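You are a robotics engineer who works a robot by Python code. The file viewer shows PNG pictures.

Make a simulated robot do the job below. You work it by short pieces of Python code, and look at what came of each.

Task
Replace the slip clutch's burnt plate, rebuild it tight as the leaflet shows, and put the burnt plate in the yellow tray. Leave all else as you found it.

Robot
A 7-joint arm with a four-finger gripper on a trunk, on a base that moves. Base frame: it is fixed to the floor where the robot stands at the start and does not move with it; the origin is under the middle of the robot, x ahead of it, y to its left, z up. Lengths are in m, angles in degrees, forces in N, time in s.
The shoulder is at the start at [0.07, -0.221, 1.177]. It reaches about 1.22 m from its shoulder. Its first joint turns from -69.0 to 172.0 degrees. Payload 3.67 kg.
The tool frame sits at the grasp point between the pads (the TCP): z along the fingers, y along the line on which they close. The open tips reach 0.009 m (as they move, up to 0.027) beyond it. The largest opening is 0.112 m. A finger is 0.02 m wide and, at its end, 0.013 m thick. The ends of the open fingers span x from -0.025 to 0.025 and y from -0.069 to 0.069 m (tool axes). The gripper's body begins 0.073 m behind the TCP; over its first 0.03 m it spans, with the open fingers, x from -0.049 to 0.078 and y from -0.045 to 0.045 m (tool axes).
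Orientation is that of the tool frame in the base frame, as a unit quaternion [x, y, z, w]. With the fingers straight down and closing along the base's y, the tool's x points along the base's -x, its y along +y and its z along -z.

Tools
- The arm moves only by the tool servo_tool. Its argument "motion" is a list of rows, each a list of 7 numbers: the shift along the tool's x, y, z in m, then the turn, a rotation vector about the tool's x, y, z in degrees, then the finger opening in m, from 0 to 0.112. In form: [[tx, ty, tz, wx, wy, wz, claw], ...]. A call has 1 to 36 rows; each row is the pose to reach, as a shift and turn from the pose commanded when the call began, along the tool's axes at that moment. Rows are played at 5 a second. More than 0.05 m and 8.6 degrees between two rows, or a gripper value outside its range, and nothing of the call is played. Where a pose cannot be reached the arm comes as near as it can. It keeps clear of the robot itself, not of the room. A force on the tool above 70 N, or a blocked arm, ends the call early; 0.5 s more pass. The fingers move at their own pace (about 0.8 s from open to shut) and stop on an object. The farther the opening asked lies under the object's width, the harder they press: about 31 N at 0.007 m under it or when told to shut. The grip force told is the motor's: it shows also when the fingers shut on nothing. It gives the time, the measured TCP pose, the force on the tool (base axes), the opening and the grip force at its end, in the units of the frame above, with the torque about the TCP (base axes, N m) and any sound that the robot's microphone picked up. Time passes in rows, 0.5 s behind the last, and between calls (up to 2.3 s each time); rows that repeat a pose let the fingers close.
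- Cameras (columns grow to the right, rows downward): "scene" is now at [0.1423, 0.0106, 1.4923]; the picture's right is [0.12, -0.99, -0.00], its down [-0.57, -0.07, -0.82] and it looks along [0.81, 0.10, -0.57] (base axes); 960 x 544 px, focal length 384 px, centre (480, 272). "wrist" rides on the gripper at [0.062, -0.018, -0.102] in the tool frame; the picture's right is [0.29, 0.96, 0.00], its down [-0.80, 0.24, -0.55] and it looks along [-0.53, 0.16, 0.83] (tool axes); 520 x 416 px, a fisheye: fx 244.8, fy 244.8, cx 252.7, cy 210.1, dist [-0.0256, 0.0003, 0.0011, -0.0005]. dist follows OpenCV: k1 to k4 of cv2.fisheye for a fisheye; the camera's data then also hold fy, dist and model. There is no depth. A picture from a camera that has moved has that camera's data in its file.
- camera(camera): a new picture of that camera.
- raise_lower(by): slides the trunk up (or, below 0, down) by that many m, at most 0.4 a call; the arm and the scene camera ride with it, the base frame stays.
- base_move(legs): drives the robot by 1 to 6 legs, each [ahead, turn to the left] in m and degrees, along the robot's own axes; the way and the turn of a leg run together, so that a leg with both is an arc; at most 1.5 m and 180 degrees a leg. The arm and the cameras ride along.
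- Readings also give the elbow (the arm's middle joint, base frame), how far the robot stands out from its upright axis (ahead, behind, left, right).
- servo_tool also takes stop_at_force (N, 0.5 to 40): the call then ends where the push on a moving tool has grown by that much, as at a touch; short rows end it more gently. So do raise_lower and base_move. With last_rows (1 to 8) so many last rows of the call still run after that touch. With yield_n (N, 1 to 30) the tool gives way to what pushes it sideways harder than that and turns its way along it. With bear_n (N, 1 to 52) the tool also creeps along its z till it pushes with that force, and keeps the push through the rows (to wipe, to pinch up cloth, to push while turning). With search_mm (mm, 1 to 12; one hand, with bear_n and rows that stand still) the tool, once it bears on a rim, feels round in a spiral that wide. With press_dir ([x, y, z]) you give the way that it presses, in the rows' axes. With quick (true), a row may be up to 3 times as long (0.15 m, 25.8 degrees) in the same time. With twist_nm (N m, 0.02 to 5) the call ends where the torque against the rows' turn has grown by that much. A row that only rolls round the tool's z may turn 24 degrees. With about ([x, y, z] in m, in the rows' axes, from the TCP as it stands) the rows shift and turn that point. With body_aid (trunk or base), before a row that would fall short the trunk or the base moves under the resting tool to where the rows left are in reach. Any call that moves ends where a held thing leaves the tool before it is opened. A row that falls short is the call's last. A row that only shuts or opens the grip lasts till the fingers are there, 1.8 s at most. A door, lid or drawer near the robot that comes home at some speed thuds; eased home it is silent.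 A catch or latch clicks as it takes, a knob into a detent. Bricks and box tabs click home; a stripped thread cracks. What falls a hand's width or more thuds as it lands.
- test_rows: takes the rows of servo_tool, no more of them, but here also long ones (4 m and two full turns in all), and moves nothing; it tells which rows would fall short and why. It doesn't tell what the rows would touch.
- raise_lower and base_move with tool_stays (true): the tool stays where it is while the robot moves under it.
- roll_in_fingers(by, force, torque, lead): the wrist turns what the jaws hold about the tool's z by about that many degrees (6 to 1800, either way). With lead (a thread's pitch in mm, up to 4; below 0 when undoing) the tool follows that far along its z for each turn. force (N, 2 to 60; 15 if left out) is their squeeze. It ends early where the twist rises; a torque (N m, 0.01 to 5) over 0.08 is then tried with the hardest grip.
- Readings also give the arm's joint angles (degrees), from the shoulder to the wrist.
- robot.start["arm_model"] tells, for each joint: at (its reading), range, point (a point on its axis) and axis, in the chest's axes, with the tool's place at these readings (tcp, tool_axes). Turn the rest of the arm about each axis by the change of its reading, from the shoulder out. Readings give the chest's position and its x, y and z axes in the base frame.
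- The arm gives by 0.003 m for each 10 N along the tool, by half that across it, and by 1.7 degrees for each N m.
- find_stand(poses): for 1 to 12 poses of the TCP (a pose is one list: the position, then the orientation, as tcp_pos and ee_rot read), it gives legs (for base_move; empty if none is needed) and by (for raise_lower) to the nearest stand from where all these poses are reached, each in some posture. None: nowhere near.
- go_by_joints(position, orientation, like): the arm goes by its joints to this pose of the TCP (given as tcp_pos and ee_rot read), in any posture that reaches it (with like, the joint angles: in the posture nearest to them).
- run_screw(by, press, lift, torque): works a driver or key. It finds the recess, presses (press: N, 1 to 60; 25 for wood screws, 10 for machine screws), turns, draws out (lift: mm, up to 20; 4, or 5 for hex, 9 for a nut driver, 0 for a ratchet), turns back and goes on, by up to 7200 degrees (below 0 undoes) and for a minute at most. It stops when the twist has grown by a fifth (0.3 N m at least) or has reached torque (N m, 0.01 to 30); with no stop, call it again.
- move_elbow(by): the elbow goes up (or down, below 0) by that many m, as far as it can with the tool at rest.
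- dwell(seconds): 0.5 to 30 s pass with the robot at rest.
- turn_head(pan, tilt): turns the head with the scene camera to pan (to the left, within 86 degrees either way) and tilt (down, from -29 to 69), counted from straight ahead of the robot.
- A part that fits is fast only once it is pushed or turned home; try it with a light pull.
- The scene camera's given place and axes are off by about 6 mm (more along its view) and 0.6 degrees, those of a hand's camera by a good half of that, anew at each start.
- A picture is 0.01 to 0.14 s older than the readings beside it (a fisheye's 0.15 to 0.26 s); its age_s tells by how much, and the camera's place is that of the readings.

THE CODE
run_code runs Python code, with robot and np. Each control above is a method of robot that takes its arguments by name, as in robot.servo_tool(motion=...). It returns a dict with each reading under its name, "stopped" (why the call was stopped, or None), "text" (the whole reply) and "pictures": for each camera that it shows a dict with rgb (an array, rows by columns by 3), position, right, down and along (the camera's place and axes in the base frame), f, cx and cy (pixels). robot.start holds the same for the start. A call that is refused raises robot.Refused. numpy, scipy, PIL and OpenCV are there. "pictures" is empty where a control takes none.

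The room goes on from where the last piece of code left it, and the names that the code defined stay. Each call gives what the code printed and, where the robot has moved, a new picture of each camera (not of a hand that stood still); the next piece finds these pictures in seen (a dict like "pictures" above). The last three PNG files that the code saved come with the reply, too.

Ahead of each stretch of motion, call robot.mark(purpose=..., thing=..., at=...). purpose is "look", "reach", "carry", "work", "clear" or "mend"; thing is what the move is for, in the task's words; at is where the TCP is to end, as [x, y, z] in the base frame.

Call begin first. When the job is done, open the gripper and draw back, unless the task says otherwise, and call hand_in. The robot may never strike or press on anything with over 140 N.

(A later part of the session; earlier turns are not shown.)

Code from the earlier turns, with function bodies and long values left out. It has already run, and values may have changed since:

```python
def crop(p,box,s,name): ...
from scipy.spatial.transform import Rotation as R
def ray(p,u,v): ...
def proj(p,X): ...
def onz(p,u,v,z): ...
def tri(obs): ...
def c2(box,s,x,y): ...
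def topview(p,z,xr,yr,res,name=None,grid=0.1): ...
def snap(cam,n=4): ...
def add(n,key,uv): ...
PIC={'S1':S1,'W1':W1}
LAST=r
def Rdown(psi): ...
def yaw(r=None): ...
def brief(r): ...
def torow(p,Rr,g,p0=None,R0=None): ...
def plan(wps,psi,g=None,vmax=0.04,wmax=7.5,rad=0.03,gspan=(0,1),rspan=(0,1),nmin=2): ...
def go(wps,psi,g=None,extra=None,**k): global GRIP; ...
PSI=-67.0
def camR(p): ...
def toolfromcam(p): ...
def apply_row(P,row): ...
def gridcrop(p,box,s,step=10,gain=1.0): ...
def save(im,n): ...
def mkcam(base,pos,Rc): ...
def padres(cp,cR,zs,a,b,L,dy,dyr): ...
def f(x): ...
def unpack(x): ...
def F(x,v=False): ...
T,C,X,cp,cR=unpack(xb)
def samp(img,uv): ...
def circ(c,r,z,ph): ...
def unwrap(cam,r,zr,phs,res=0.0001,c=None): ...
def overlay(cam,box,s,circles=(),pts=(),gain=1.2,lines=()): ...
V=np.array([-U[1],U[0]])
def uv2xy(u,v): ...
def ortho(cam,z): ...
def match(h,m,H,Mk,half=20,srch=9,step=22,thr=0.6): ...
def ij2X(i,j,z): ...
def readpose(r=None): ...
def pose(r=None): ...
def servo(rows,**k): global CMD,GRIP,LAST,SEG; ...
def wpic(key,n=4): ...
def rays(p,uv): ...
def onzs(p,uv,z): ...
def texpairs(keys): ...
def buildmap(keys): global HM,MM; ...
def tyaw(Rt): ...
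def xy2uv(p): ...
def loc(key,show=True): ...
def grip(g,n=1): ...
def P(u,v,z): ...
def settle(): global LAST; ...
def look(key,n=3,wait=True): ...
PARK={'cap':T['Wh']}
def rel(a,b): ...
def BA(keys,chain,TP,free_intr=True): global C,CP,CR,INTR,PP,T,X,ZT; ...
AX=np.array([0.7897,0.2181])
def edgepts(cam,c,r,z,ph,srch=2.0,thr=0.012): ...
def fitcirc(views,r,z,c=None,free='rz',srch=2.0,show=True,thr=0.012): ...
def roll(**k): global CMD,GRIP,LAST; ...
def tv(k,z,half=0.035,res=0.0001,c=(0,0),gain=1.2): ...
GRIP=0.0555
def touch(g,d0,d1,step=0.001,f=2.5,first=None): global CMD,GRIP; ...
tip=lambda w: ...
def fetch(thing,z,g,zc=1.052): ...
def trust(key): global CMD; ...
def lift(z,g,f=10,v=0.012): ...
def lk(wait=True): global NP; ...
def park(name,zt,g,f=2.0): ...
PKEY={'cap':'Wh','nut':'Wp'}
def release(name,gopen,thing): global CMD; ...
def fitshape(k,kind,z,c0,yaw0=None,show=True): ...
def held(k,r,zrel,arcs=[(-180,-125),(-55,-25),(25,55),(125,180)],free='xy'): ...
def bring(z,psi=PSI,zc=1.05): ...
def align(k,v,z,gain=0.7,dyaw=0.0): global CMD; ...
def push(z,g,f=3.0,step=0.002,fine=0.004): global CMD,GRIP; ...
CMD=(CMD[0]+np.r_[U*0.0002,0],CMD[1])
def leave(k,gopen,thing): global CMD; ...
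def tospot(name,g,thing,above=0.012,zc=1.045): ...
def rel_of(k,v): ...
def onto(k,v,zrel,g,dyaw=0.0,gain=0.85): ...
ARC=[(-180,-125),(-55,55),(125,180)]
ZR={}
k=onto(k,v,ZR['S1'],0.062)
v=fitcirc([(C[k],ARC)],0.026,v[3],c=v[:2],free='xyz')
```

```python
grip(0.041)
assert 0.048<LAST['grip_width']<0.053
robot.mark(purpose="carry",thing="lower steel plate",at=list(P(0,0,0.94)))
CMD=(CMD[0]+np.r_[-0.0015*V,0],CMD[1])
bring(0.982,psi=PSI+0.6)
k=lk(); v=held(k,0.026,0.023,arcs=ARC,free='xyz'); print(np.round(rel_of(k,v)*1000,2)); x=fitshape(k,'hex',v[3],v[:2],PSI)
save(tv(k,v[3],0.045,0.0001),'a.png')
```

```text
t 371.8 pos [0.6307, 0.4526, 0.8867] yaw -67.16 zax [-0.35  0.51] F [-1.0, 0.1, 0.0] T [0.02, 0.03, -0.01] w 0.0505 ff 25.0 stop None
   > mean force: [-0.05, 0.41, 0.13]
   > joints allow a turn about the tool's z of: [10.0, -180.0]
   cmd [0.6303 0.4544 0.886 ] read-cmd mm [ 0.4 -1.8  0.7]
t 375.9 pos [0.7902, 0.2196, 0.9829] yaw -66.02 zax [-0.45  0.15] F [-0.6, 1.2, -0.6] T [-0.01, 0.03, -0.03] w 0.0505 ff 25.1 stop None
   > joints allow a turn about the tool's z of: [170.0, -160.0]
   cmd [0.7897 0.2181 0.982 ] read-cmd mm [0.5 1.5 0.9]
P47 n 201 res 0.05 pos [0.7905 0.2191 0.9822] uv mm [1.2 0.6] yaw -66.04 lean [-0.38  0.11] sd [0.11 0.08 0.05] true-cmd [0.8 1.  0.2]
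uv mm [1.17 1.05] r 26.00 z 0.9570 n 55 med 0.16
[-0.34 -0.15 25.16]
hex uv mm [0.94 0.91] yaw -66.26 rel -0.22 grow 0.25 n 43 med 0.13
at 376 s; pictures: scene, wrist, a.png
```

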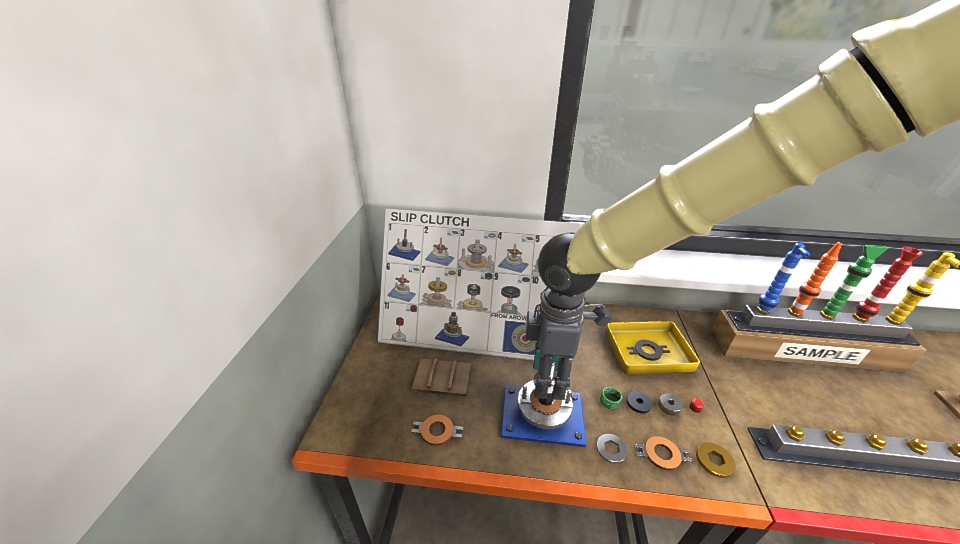

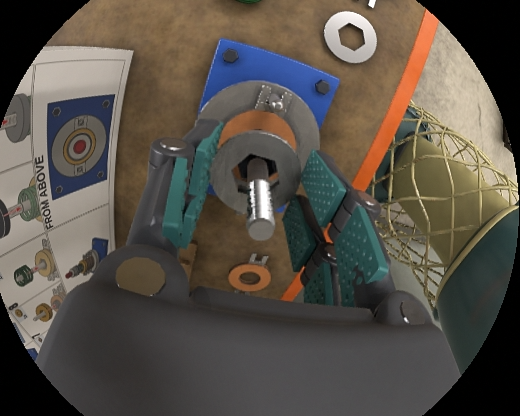

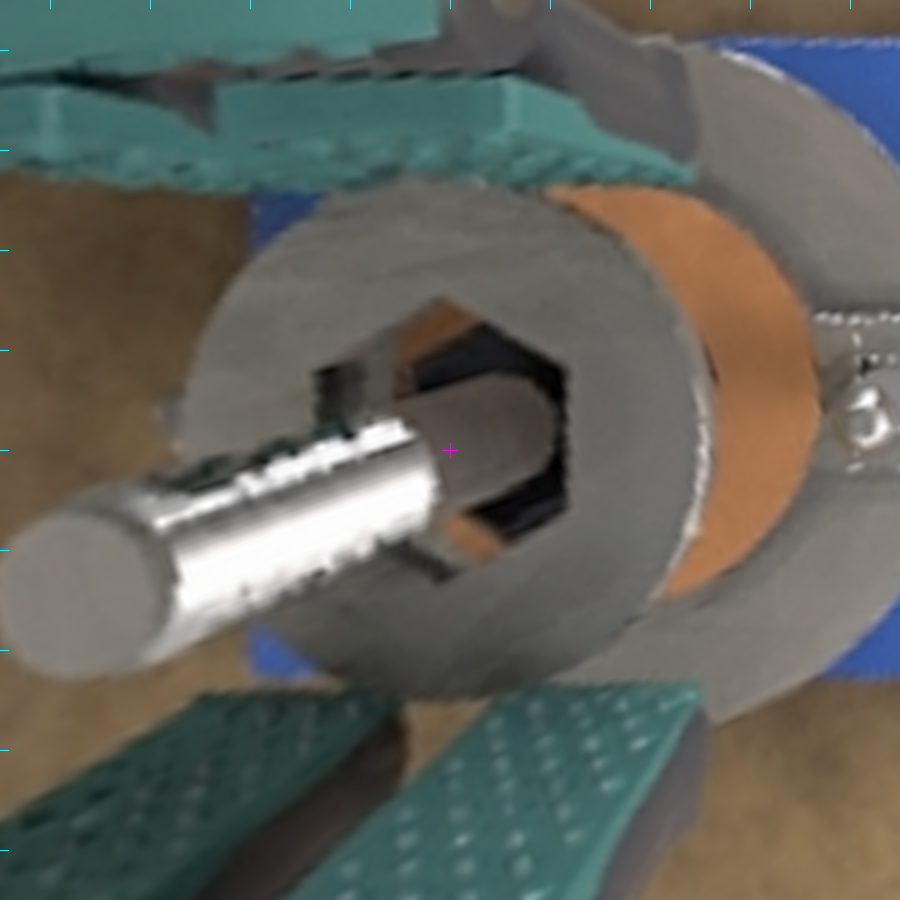

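```python
v=held(k,0.026,0.023,arcs=ARC); x=fitshape(k,'hex',v[3],v[:2],PSI); print(np.round(rel_of(k,v)*1000,2),np.round(rel_of(k,np.r_[x[:2],0,v[3]])*1000,2))
for kk,z in(('P30',0.0225),('P20',0.0234),('P29',0.0225),('P19',0.0234)):
    t=T[kk]; c=t[0]+t[1].apply([0,0,z]); xx=fitshape(kk,'hex',c[2],c[:2]); print(np.round(rel_of(kk,np.r_[xx[:2],0,c[2]])*1000,2))
save(np.hstack([gridcrop(PIC[q],(200,115,315,230),6,0,1.2) for q in('P30',k)]),'a.png')
```

```text
uv mm [0.69 0.34] r 26.00 z 0.9592 n 56 med 0.52
hex uv mm [ 1.29 -0.04] yaw -66.22 rel -0.18 grow 0.07 n 42 med 0.10
[ 0.36  0.36 23.  ] [ 0.75 -0.24 23.  ]
hex uv mm [-53.42 279.74] yaw -67.70 rel -0.37 grow -0.00 n 52 med 0.12
[ 0.05 -0.31 22.5 ]
hex uv mm [ -51.63 -118.85] yaw -67.88 rel -1.05 grow 0.04 n 54 med 0.12
[ 1.14 -0.28 23.4 ]
hex uv mm [-1.07 -0.53] yaw -66.56 rel 0.26 grow 0.03 n 51 med 0.16
[ 0.   -0.28 22.5 ]
hex uv mm [-0.45 -0.18] yaw -67.95 rel -1.09 grow -0.05 n 48 med 0.12
[ 1.11 -0.11 23.4 ]
at 376 s; pictures: a.png
```

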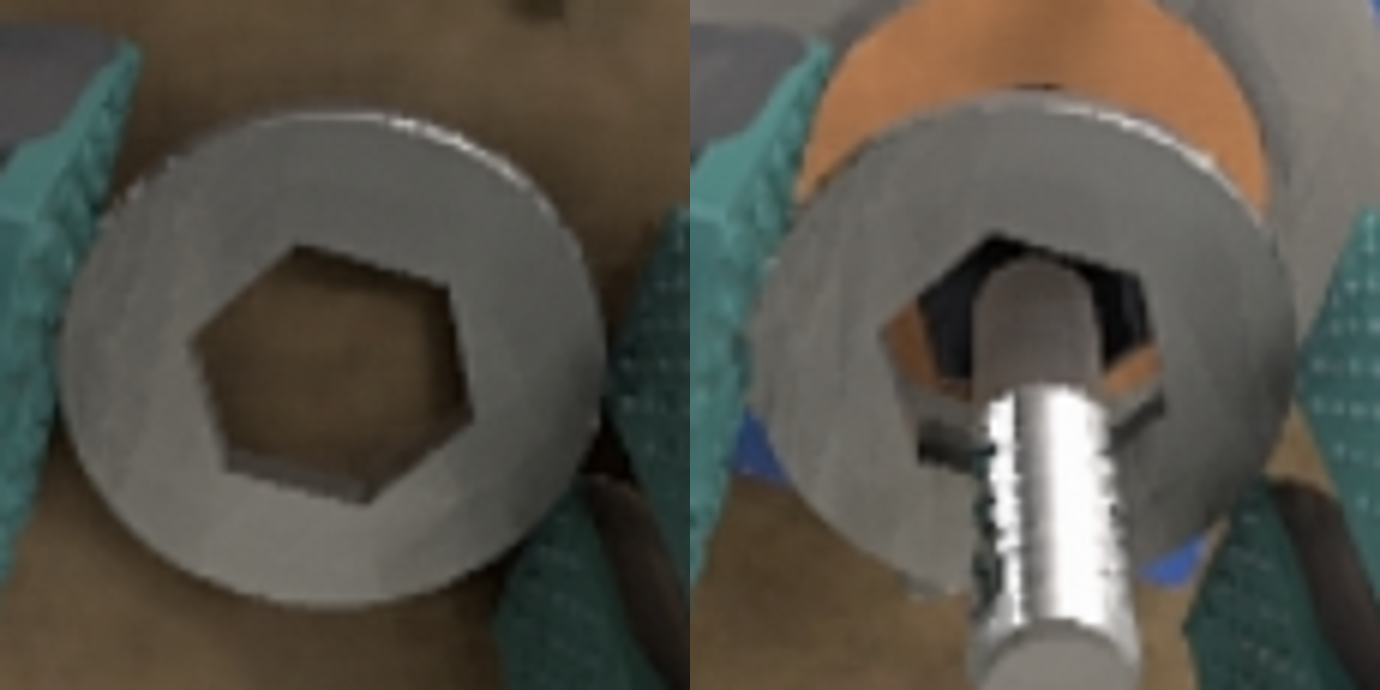

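```python
def hexnow(k,zrel):
    t=T[k]; c=t[0]+t[1].apply([0.0005,-0.0002,zrel]); x=fitshape(k,'hex',c[2],c[:2]); return np.r_[x[:2],np.degrees(x[2]),c[2]]
TGT=np.array([0.00005,0.0])
align(k,x,0.9745,gain=0.85,dyaw=-0.6)
k=lk(); x=hexnow(k,0.023)
```

```text
t 377.5 pos [0.7889, 0.2185, 0.9738] yaw -66.43 zax [-0.    0.41] F [-0.3, 0.5, -0.6] T [0.02, -0.01, -0.01] w 0.0505 ff 24.8 stop None
   > joints allow a turn about the tool's z of: [170.0, -160.0]
   cmd [0.7896 0.2187 0.9745] read-cmd mm [-0.7 -0.2 -0.7]
P48 n 187 res 0.05 pos [0.7895 0.2185 0.9737] uv mm [0.  0.4] yaw -66.55 lean [0.02 0.39] sd [0.1  0.08 0.05] true-cmd [-0.  -0.2 -0.8]
hex uv mm [ 0.38 -0.38] yaw -67.10 rel -0.55 grow -0.05 n 49 med 0.13
at 378 s; pictures: scene, wrist
```

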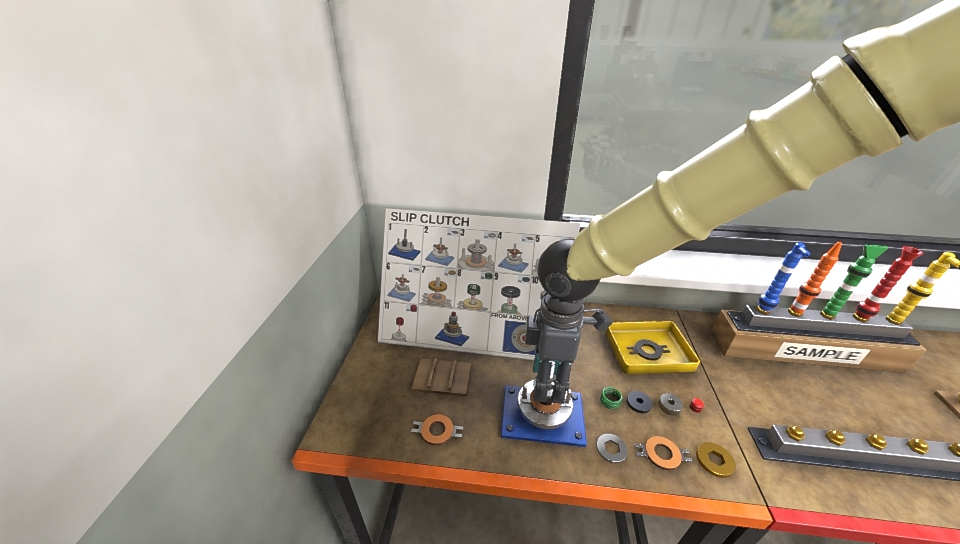

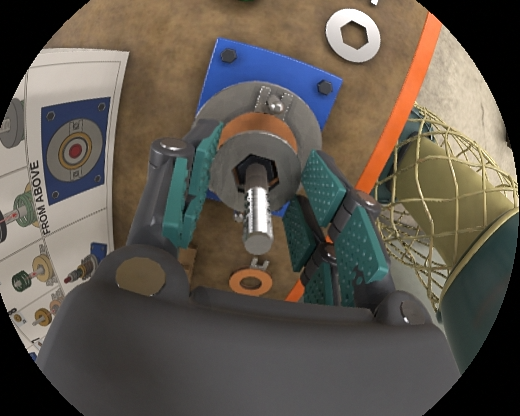

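```python
def insert(k,x,zseat,g,f=5.0,gain=0.6,nfine=7,over=0.003):
    global CMD,GRIP
    trust(k); c=CMD; e=(uv2xy(*TGT)-x[:2])*gain; z=c[0][2]; zs=[]
    for i in range(nfine):
        if z-0.0012>zseat+0.002: z-=0.0012; zs.append(z)
    while z-0.003>zseat+0.002: z-=0.003; zs.append(z)
    while z>zseat-over: z-=0.001; zs.append(z)
    r=servo([torow(np.r_[c[0][:2]+e,a],c[1],g) for a in zs],stop_at_force=f); GRIP=g
    if r['stopped']: CMD=(np.r_[c[0][:2]+e,r['tcp_pos'][2]],c[1])
    k=lk(); print('   mean force',LAST['mean force']); return k
robot.mark(purpose="work",thing="lower steel plate",at=list(P(0,0,0.94)))
k=insert(k,x,0.940,0.041); x=hexnow(k,0.023)
save(tv(k,x[3],0.055,0.0001),'a.png')
```

```text
t 383.0 pos [0.7883, 0.2171, 0.9411] yaw -66.43 zax [-0.07  0.32] F [-0.9, 1.2, 1.7] T [0.02, 0.05, 0.03] w 0.0505 ff 25.2 stop stopped in row 22: the force on the tool changed by as much as was asked; the commanded pose now lies on the row's line, as far along as the tool got
   > joints allow a turn about the tool's z of: [170.0, -160.0]
   > stopped in row 22: the force on the tool changed by as much as was asked; the commanded pose now lies on the row's line, as far along as the tool got
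P49 n 146 res 0.06 pos [0.7894 0.2185 0.9398] uv mm [-0.2  0.5] yaw -66.55 lean [-0.    0.38] sd [0.09 0.07 0.05] true-cmd [ 0.1 -0.1 -1.3]
   mean force [-0.44, 1.39, 0.85]
hex uv mm [ 0.19 -0.29] yaw -68.08 rel -1.53 grow 0.03 n 31 med 0.13
at 384 s; pictures: scene, wrist, a.png
```

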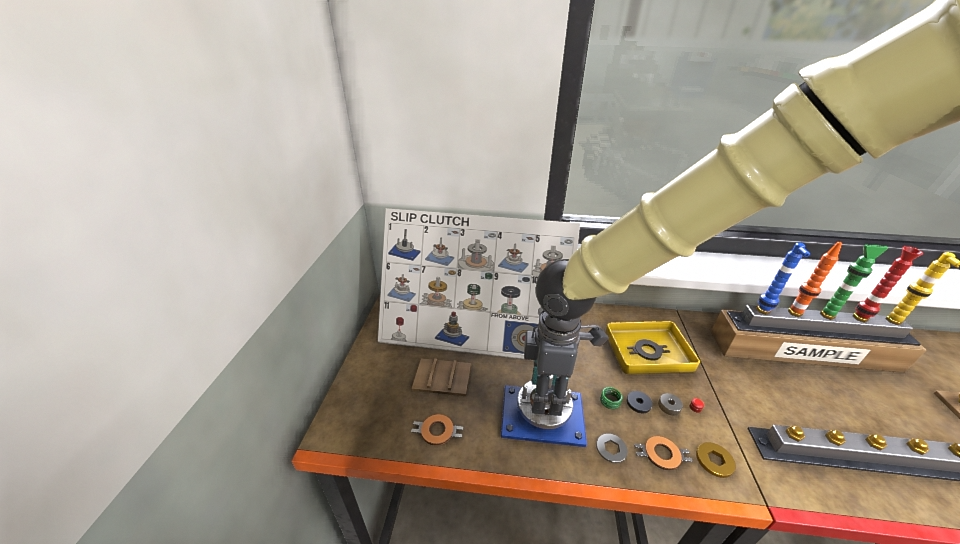

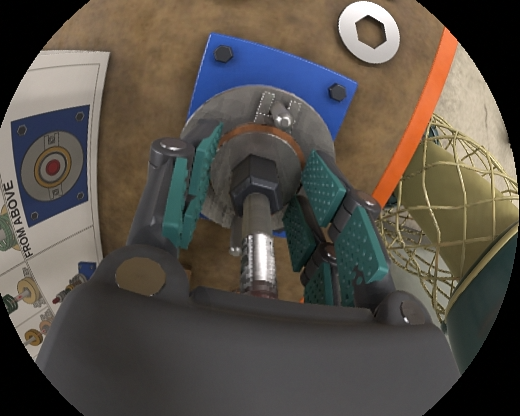

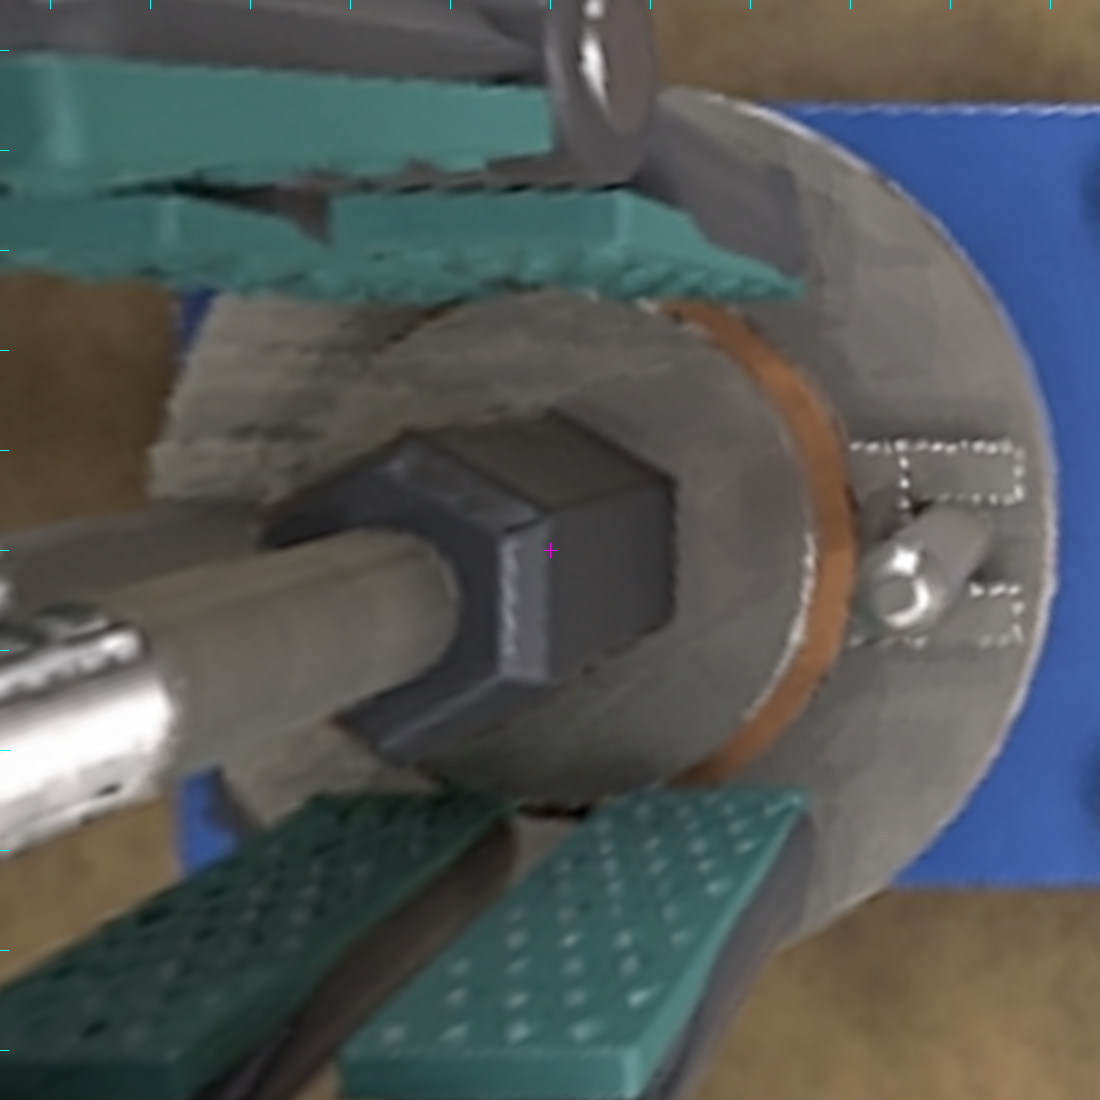

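```python
leave(k,0.064,'lower steel plate')
k=tospot('F2',0.070,'middle friction plate')
FARC=[(-160,-25),(25,160)]
v=fitcirc([(C[k],[(-180,180)])],0.0287,0.866,c=PARK['F2'][0][:2],free='xyz'); x=fitshape(k,'ears',v[3]-0.001,v[:2],PSI)
assert abs(v[3]-0.866)<0.0015
k=onto(k,v,0.0212,0.067)
v=fitcirc([(C[k],[(-180,180)])],0.0287,v[3],c=v[:2],free='xyz'); print(np.round(rel_of(k,v)*1000,2)); x=fitshape(k,'ears',v[3]-0.001,v[:2],PSI)
```

```text
t 384.1 pos [0.7886, 0.2168, 0.9409] yaw -66.90 zax [-0.06  0.32] F [0.2, 0.7, -0.4] T [-0.02, -0.01, 0.02] w 0.0637 ff 0.1 stop None
   > mean force: [-0.27, 0.36, 0.23]
   > joints allow a turn about the tool's z of: [170.0, -160.0]
   cmd [0.7894 0.2185 0.9398] read-cmd mm [-0.8 -1.7  1.1]
t 387.2 pos [0.6675, 0.3739, 0.9002] yaw -67.57 zax [-0.13 -0.19] F [0.4, -0.2, 1.1] T [0.01, -0.01, -0.03] w 0.0696 ff 0.0 stop None
   > joints allow a turn about the tool's z of: [50.0, -180.0]
   cmd [0.6654 0.3737 0.8987] read-cmd mm [2.1 0.2 1.5]
P50 n 143 res 0.13 pos [0.6664 0.3753 0.899 ] uv mm [-52.4 192.8] yaw -67.51 lean [-0.02 -0.19] sd [0.04 0.04 0.05] true-cmd [0.9 1.6 0.2]
uv mm [-53.47 191.69] r 28.70 z 0.8663 n 119 med 0.10
ears uv mm [-53.26 191.69] yaw -67.17 rel 0.34 grow -0.06 n 72 med 0.15
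t 388.8 pos [0.6642, 0.3725, 0.8881] yaw -67.57 zax [-0.13 -0.19] F [0.9, 0.3, -0.2] T [0.04, 0.0, -0.01] w 0.0674 ff 0.1 stop None
   > joints allow a turn about the tool's z of: [40.0, -180.0]
   cmd [0.6656 0.374  0.8875] read-cmd mm [-1.4 -1.5  0.6]
P51 n 103 res 0.16 pos [0.6643 0.3745 0.8872] uv mm [-54.6 192.9] yaw -67.53 lean [-0.03 -0.22] sd [0.04 0.04 0.06] true-cmd [-1.3  0.5 -0.3]
uv mm [-53.49 191.71] r 28.70 z 0.8663 n 120 med 0.20
[ 1.1  -1.2  20.96]
ears uv mm [-53.3  191.71] yaw -67.20 rel 0.32 grow -0.08 n 72 med 0.16
at 389 s; pictures: scene, wrist
```

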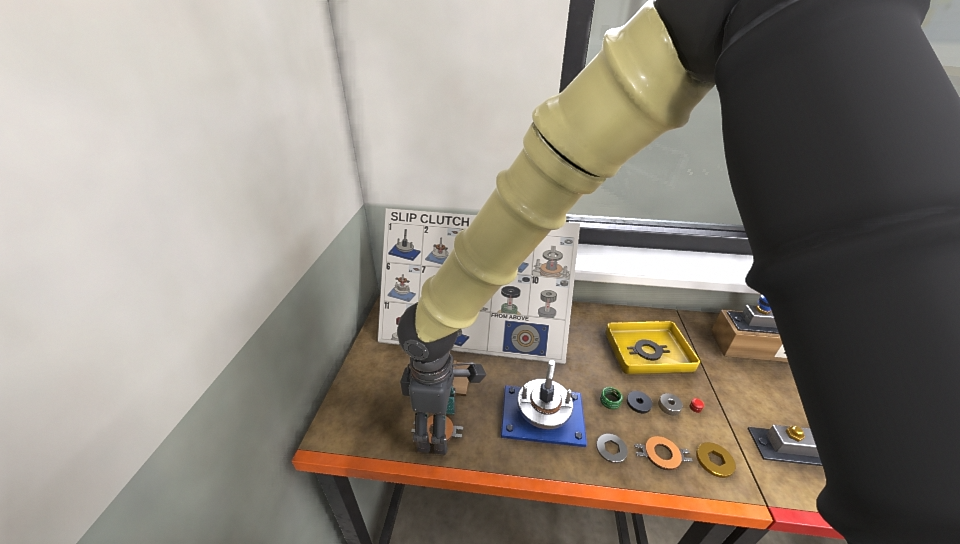

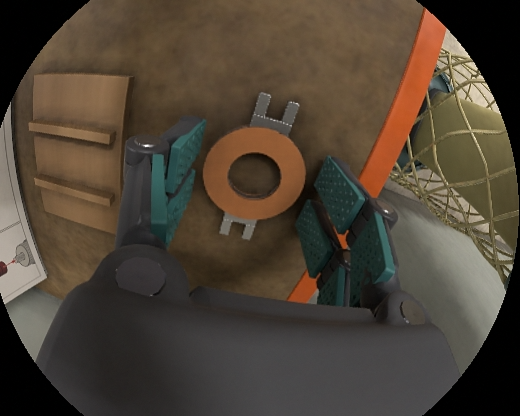

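```python
grip(0.047)
assert 0.054<LAST['grip_width']<0.058
robot.mark(purpose="carry",thing="middle friction plate",at=list(P(0,0,0.945)))
CMD=(CMD[0]+np.r_[-0.001*V,0],CMD[1])
bring(0.982,psi=CMD[1])
def earsnow(k,zrel):
    v=held(k,0.0287,zrel); x=fitshape(k,'ears',v[3]-0.001,v[:2]); return np.r_[v[:2],np.degrees(x[2]),v[3]]
k=lk(); x=earsnow(k,0.021)
TGT=np.array([0.0001,0.0])
assert np.linalg.norm(x[:2]-AX)<0.005
align(k,x,0.9745,gain=0.8,dyaw=0 if abs(x[2]+67.2)<0.55 else 0.6*(-67.2-x[2]))
k=lk(); x=earsnow(k,0.021)
```

```text
t 389.9 pos [0.6643, 0.3725, 0.8879] yaw -67.57 zax [-0.03 -0.25] F [0.1, 0.8, -1.1] T [0.0, -0.04, -0.01] w 0.056 ff 24.7 stop None
   > mean force: [0.26, 0.07, 0.02]
   > joints allow a turn about the tool's z of: [40.0, -180.0]
   cmd [0.6656 0.374  0.8875] read-cmd mm [-1.3 -1.5  0.4]
t 393.2 pos [0.7907, 0.2173, 0.9805] yaw -67.57 zax [-0.13 -0.19] F [-0.3, 0.4, -1.1] T [-0.02, 0.02, 0.01] w 0.056 ff 25.0 stop None
   > joints allow a turn about the tool's z of: [170.0, -160.0]
   cmd [0.7897 0.2181 0.982 ] read-cmd mm [ 1.  -0.8 -1.5]
P52 n 250 res 0.04 pos [0.7907 0.2181 0.981 ] uv mm [ 0.9 -0.4] yaw -67.46 lean [-0.03 -0.22] sd [0.09 0.08 0.05] true-cmd [ 1. -0. -1.]
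uv mm [ 1.47 -1.6 ] r 28.70 z 0.9600 n 51 med 0.11
ears uv mm [ 1.34 -1.6 ] yaw -67.61 rel -0.15 grow -0.18 n 55 med 0.19
t 394.7 pos [0.7888, 0.2192, 0.9753] yaw -67.41 zax [-0.13 -0.19] F [-0.7, 0.2, -0.1] T [0.0, 0.01, -0.03] w 0.056 ff 24.9 stop None
   > joints allow a turn about the tool's z of: [170.0, -160.0]
   cmd [0.7892 0.2188 0.9745] read-cmd mm [-0.4  0.4  0.8]
P53 n 223 res 0.04 pos [0.7888 0.2196 0.9744] uv mm [-0.3  1.7] yaw -67.46 lean [-0.03 -0.22] sd [0.1  0.08 0.05] true-cmd [-0.4  0.8 -0.1]
uv mm [0.33 0.54] r 28.70 z 0.9534 n 52 med 0.11
ears uv mm [0.34 0.54] yaw -67.31 rel 0.15 grow -0.22 n 62 med 0.25
at 395 s; pictures: scene, wrist
```

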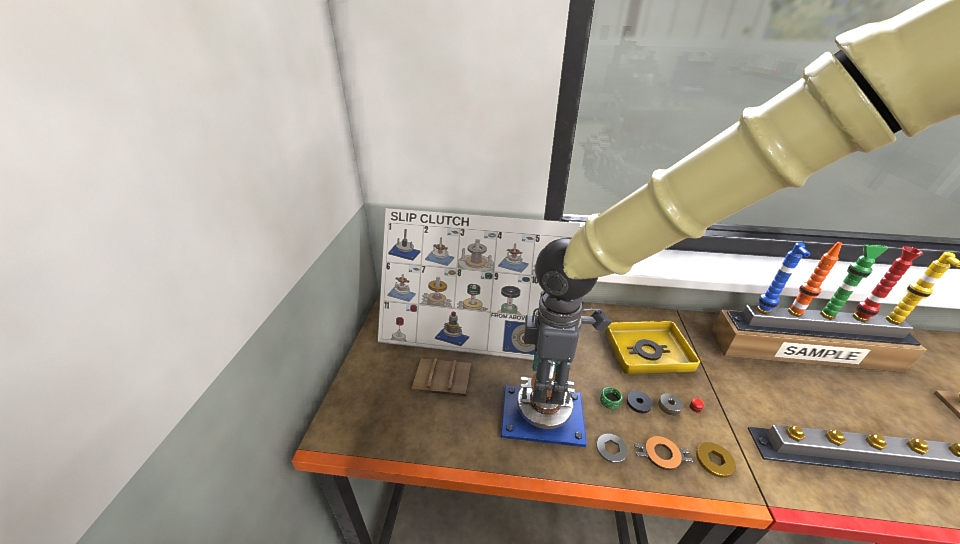

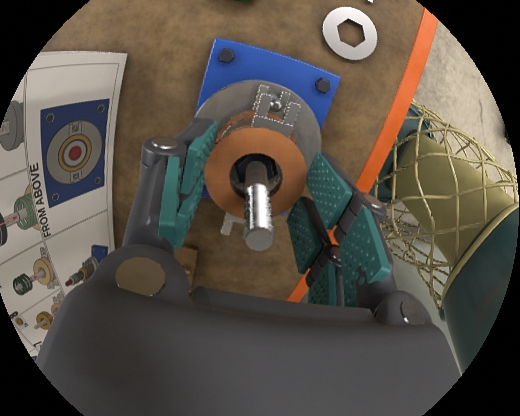

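```python
robot.mark(purpose="work",thing="middle friction plate",at=list(P(0,0,0.945)))
k=insert(k,x,0.945,0.047,gain=0.3,nfine=10); x=earsnow(k,0.021)
save(tv(k,x[3],0.055,0.0001),'a.png')
```

```text
t 399.6 pos [0.7881, 0.2163, 0.946] yaw -67.41 zax [-0.03 -0.25] F [-0.5, 0.0, 1.3] T [0.01, -0.03, -0.03] w 0.056 ff 25.5 stop stopped in row 19: the force on the tool changed by as much as was asked; the commanded pose now lies on the row's line, as far along as the tool got
   > joints allow a turn about the tool's z of: [160.0, -160.0]
   > stopped in row 19: the force on the tool changed by as much as was asked; the commanded pose now lies on the row's line, as far along as the tool got
P54 n 154 res 0.06 pos [0.7887 0.2187 0.9454] uv mm [-0.7  0.9] yaw -67.46 lean [-0.02 -0.22] sd [0.09 0.07 0.05] true-cmd [-0.  -0.7 -0.6]
   mean force [-0.32, 0.78, 1.1]
uv mm [-0.28 -0.25] r 28.70 z 0.9244 n 49 med 0.14
ears uv mm [-0.05 -0.26] yaw -67.66 rel -0.21 grow -0.25 n 53 med 0.19
at 400 s; pictures: scene, wrist, a.png
```

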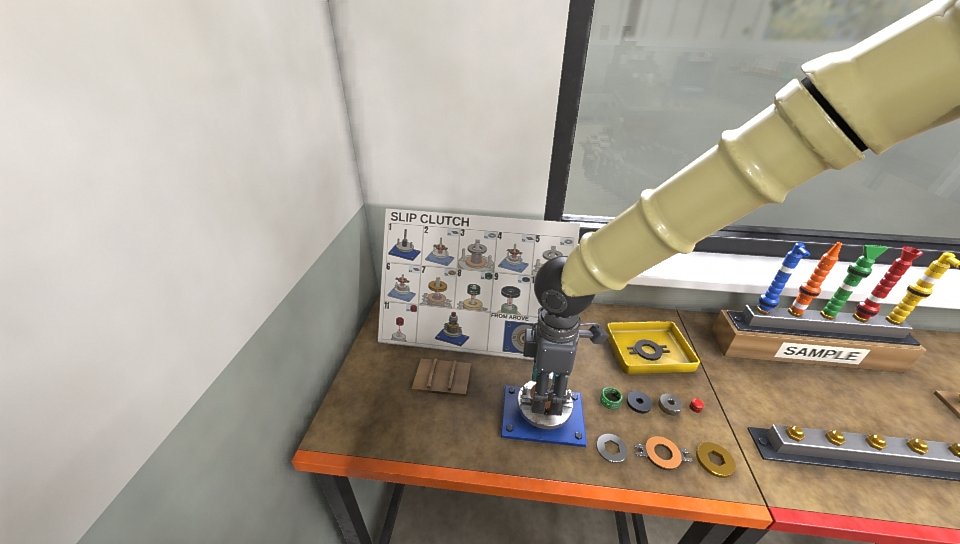

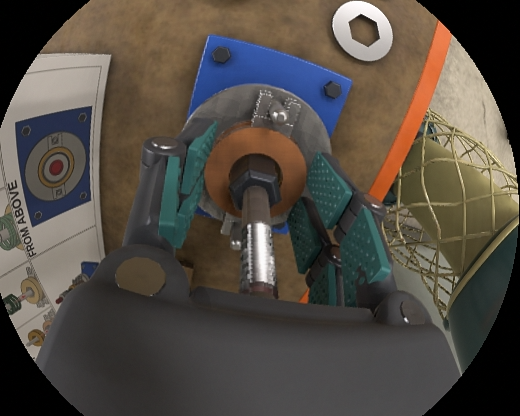

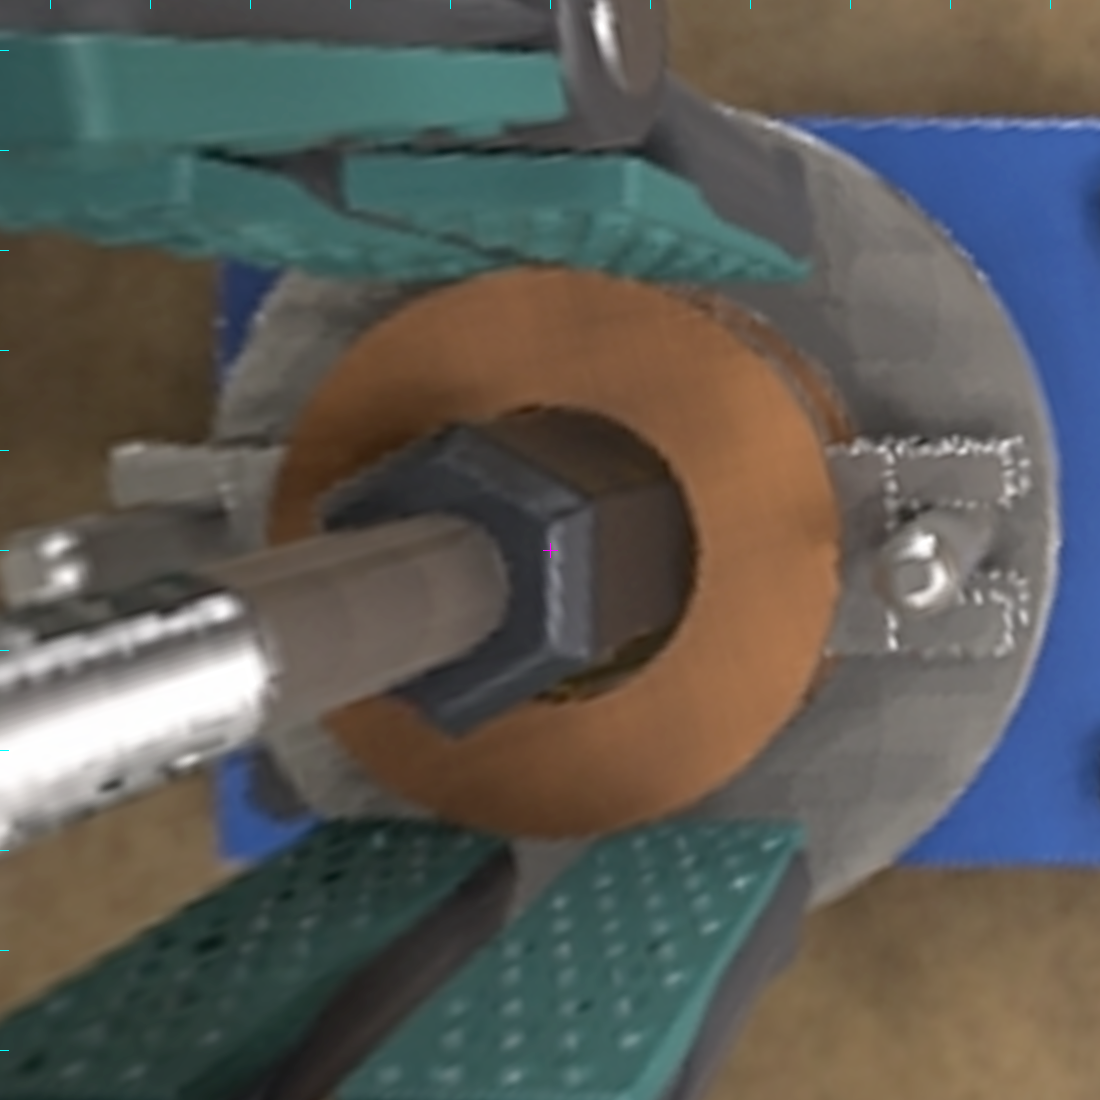

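```python
leave(k,0.067,'middle friction plate')
k=tospot('S2',0.066,'upper steel plate')
v=fitcirc([(C[k],ARC)],0.026,0.8635,c=PARK['S2'][0][:2],free='xyz'); x=fitshape(k,'hex',v[3],v[:2],PSI)
assert abs(v[3]-0.8635)<0.0012
k=onto(k,v,0.0228,0.062)
v=fitcirc([(C[k],ARC)],0.026,v[3],c=v[:2],free='xyz'); print(np.round(rel_of(k,v)*1000,2)); x=fitshape(k,'hex',v[3],v[:2],PSI)
```

```text
t 400.6 pos [0.7885, 0.2193, 0.9455] yaw -67.41 zax [-0.06 -0.1 ] F [-0.2, 0.1, -0.1] T [-0.01, -0.02, 0.03] w 0.0672 ff 0.1 stop None
   > mean force: [-0.36, -0.22, -0.05]
   > joints allow a turn about the tool's z of: [160.0, -160.0]
   cmd [0.7887 0.2187 0.9454] read-cmd mm [-0.2  0.6  0.1]
t 403.5 pos [0.7882, 0.0882, 0.899] yaw -67.00 zax [-0.16 -0.03] F [-0.2, 0.3, -0.4] T [-0.04, 0.03, 0.01] w 0.0665 ff 0.1 stop None
   > joints allow a turn about the tool's z of: [270.0, -150.0]
   cmd [0.7876 0.0894 0.8986] read-cmd mm [ 0.6 -1.2  0.4]
P55 n 148 res 0.10 pos [0.7878 0.0887 0.8978] uv mm [ -52.1 -118.4] yaw -67.01 lean [-0.04 -0.09] sd [0.05 0.04 0.07] true-cmd [ 0.2 -0.7 -0.8]
uv mm [ -51.82 -118.83] r 26.00 z 0.8628 n 75 med 0.20
hex uv mm [ -51.65 -118.62] yaw -67.34 rel -0.33 grow 0.11 n 54 med 0.11
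t 405.5 pos [0.7876, 0.0883, 0.8874] yaw -67.00 zax [-0.16 -0.03] F [-0.4, 0.5, 0.2] T [-0.04, 0.01, -0.01] w 0.0625 ff 0.1 stop None
   > joints allow a turn about the tool's z of: [280.0, -160.0]
   cmd [0.7878 0.0884 0.8856] read-cmd mm [-0.2 -0.1  1.8]
P56 n 113 res 0.12 pos [0.7876 0.0892 0.8865] uv mm [ -52.1 -117.9] yaw -67.02 lean [-0.06 -0.07] sd [0.05 0.04 0.07] true-cmd [-0.2  0.8  0.9]
uv mm [ -51.75 -118.99] r 26.00 z 0.8631 n 75 med 0.11
[ 1.04 -0.37 23.39]
hex uv mm [ -51.64 -118.78] yaw -66.94 rel 0.08 grow 0.08 n 54 med 0.08
at 406 s; pictures: scene, wrist
```

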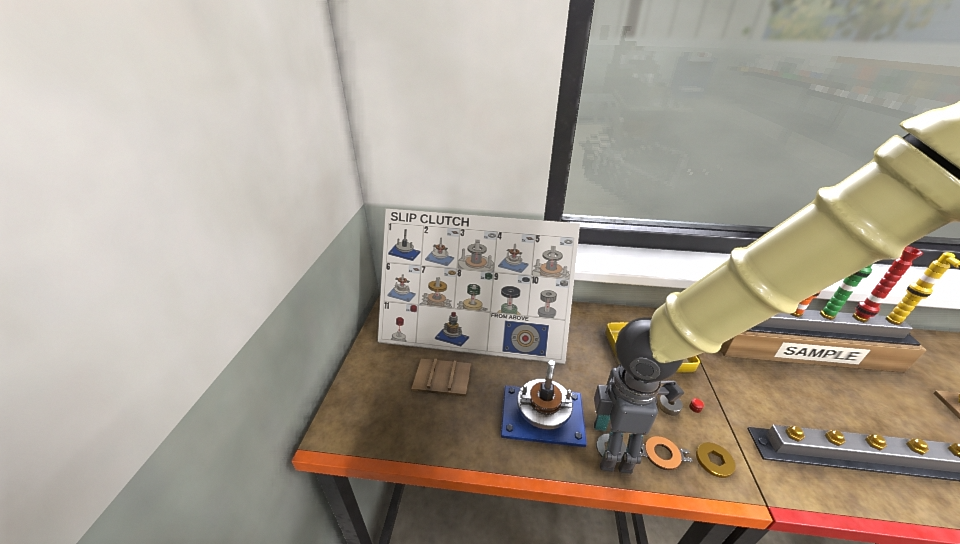

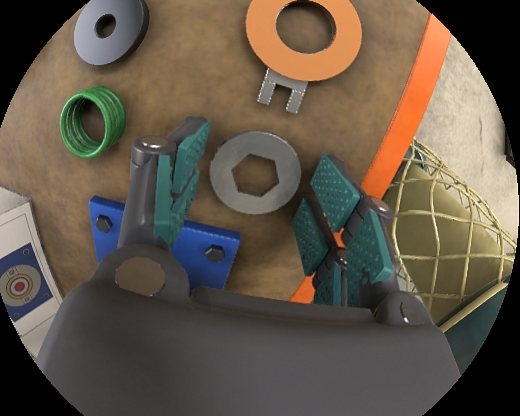

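```python
grip(0.041)
assert 0.048<LAST['grip_width']<0.053
robot.mark(purpose="carry",thing="upper steel plate",at=list(P(0,0,0.952)))
CMD=(CMD[0]-np.r_[0.0005*V,0],CMD[1])
bring(0.982,psi=CMD[1])
k=lk(); x=hexnow(k,0.0234)
TGT=np.array([0.00005,0.0])
assert np.linalg.norm(x[:2]-AX)<0.005
align(k,x,0.9748,gain=0.7,dyaw=0 if abs(x[2]+67.2)<1.0 else 0.6*(-67.2-x[2]))
k=lk(); x=hexnow(k,0.0234)
save(tv(k,x[3],0.045,0.0001),'a.png')
```

```text
t 406.5 pos [0.7878, 0.0881, 0.8873] yaw -67.00 zax [-0.16 -0.03] F [0.2, -0.1, 0.8] T [-0.02, 0.02, 0.03] w 0.05 ff 24.8 stop None
   > mean force: [0.02, -0.07, 0.12]
   > joints allow a turn about the tool's z of: [280.0, -160.0]
   cmd [0.7878 0.0884 0.8856] read-cmd mm [-0.  -0.3  1.7]
t 409.5 pos [0.7894, 0.2188, 0.9836] yaw -67.00 zax [-0.16 -0.03] F [0.2, -1.0, -0.7] T [-0.01, 0.03, 0.01] w 0.05 ff 25.0 stop None
   > joints allow a turn about the tool's z of: [170.0, -160.0]
   cmd [0.7897 0.2181 0.982 ] read-cmd mm [-0.3  0.7  1.6]
P57 n 308 res 0.04 pos [0.7904 0.2192 0.9843] uv mm [1.1 0.7] yaw -67.04 lean [-0.07 -0.08] sd [0.08 0.07 0.04] true-cmd [0.7 1.1 2.3]
hex uv mm [ 1.1  -0.03] yaw -67.89 rel -0.85 grow -0.08 n 49 med 0.15
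t 411.3 pos [0.7887, 0.2185, 0.975] yaw -67.00 zax [-0.16 -0.03] F [0.8, -1.0, -0.8] T [0.0, -0.01, -0.02] w 0.05 ff 24.6 stop None
   > joints allow a turn about the tool's z of: [170.0, -160.0]
   cmd [0.7897 0.2189 0.9748] read-cmd mm [-1.  -0.4  0.2]
P58 n 276 res 0.04 pos [0.7888 0.2194 0.9739] uv mm [-0.3  1.6] yaw -67.04 lean [-0.07 -0.07] sd [0.08 0.07 0.04] true-cmd [-0.9  0.5 -0.9]
hex uv mm [-0.03  1.17] yaw -66.34 rel 0.70 grow 0.10 n 46 med 0.15
at 412 s; pictures: scene, wrist, a.png
```

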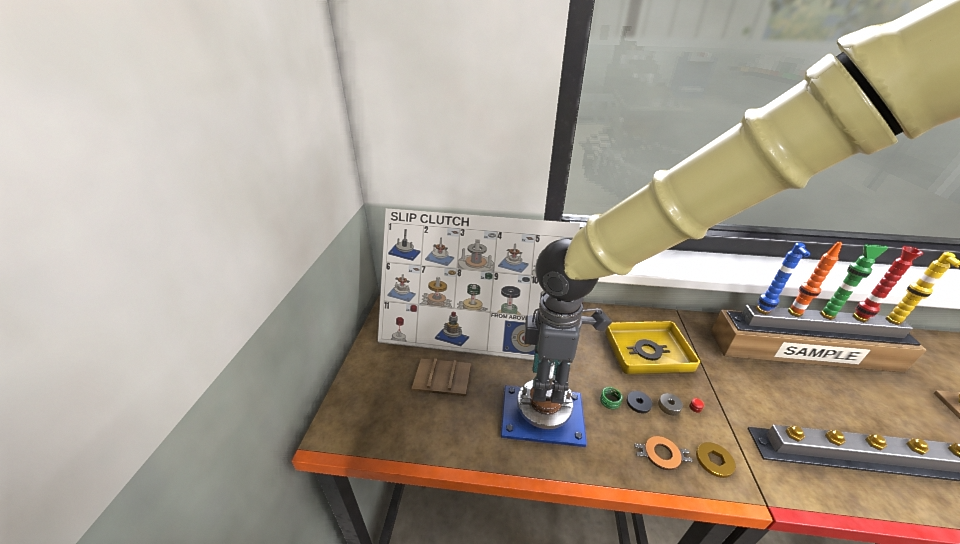

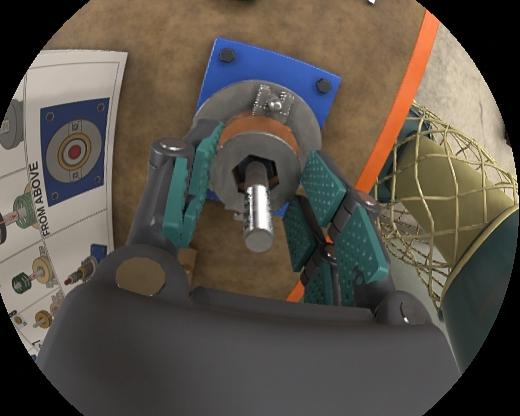

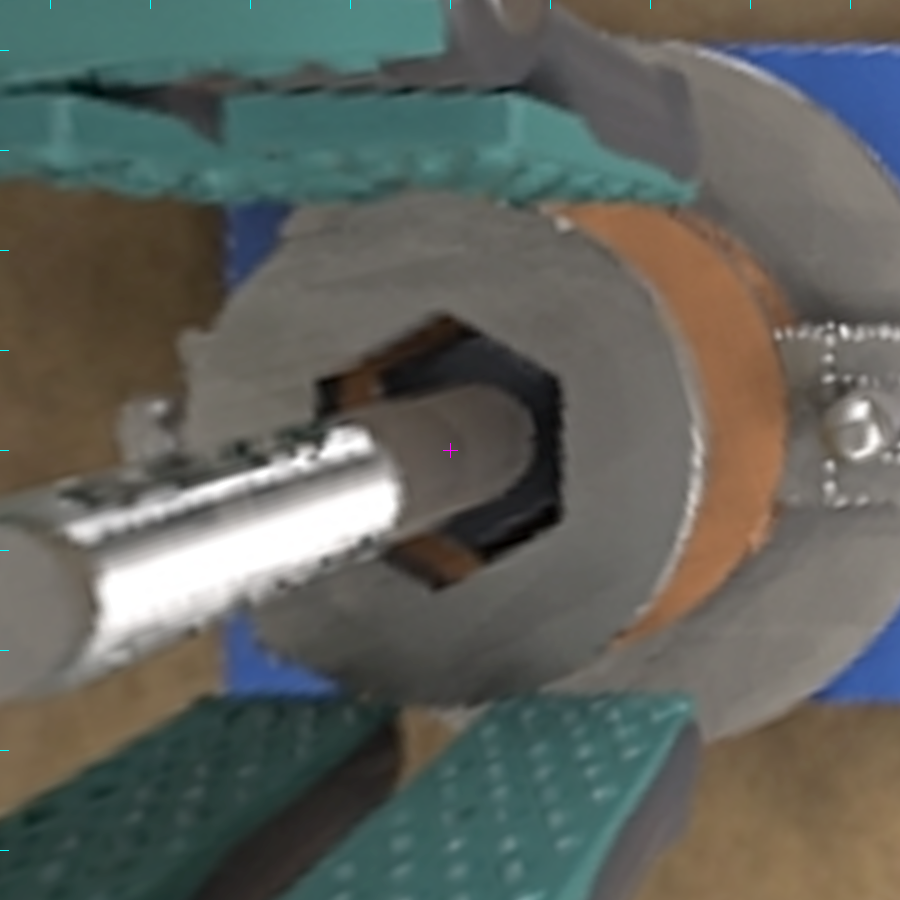

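```python
x[:2]-=0.00015*V
align(k,x,0.9728,gain=0.7)
k=lk(); x=hexnow(k,0.0234)
if np.linalg.norm(x[:2]-AX)<0.00065:
    robot.mark(purpose="work",thing="upper steel plate",at=list(P(0,0,0.952)))
    k=insert(k,x,0.9524,0.041,gain=0.4,nfine=6); x=hexnow(k,0.0234)
save(tv(k,x[3],0.055,0.0001),'a.png')
```

```text
t 412.6 pos [0.7894, 0.2186, 0.9732] yaw -67.00 zax [-0.16 -0.03] F [-0.4, 0.8, -1.1] T [-0.01, 0.0, 0.03] w 0.05 ff 24.9 stop None
   > joints allow a turn about the tool's z of: [170.0, -160.0]
   cmd [0.7892 0.2188 0.9728] read-cmd mm [ 0.2 -0.2  0.4]
P59 n 275 res 0.04 pos [0.7887 0.2188 0.9733] uv mm [-0.6  1. ] yaw -67.05 lean [-0.06 -0.07] sd [0.08 0.07 0.04] true-cmd [-0.4 -0.   0.5]
hex uv mm [-0.32  0.56] yaw -67.13 rel -0.09 grow 0.05 n 39 med 0.14
t 416.9 pos [0.7901, 0.2178, 0.952] yaw -67.00 zax [-0.16 -0.03] F [-0.3, 0.8, 0.2] T [0.0, 0.01, 0.01] w 0.05 ff 25.0 stop stopped in row 17: the force on the tool changed by as much as was asked; the commanded pose now lies on the row's line, as far along as the tool got
   > joints allow a turn about the tool's z of: [170.0, -160.0]
   > stopped in row 17: the force on the tool changed by as much as was asked; the commanded pose now lies on the row's line, as far along as the tool got
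P60 n 205 res 0.05 pos [0.7897 0.2186 0.952 ] uv mm [0.1 0.5] yaw -67.05 lean [-0.1  -0.09] sd [0.08 0.07 0.04] true-cmd [ 0.7 -0.1 -0. ]
   mean force [-0.29, 0.19, 0.51]
hex uv mm [0.3  0.15] yaw -67.32 rel -0.27 grow 0.27 n 36 med 0.12
at 417 s; pictures: scene, wrist, a.png
```

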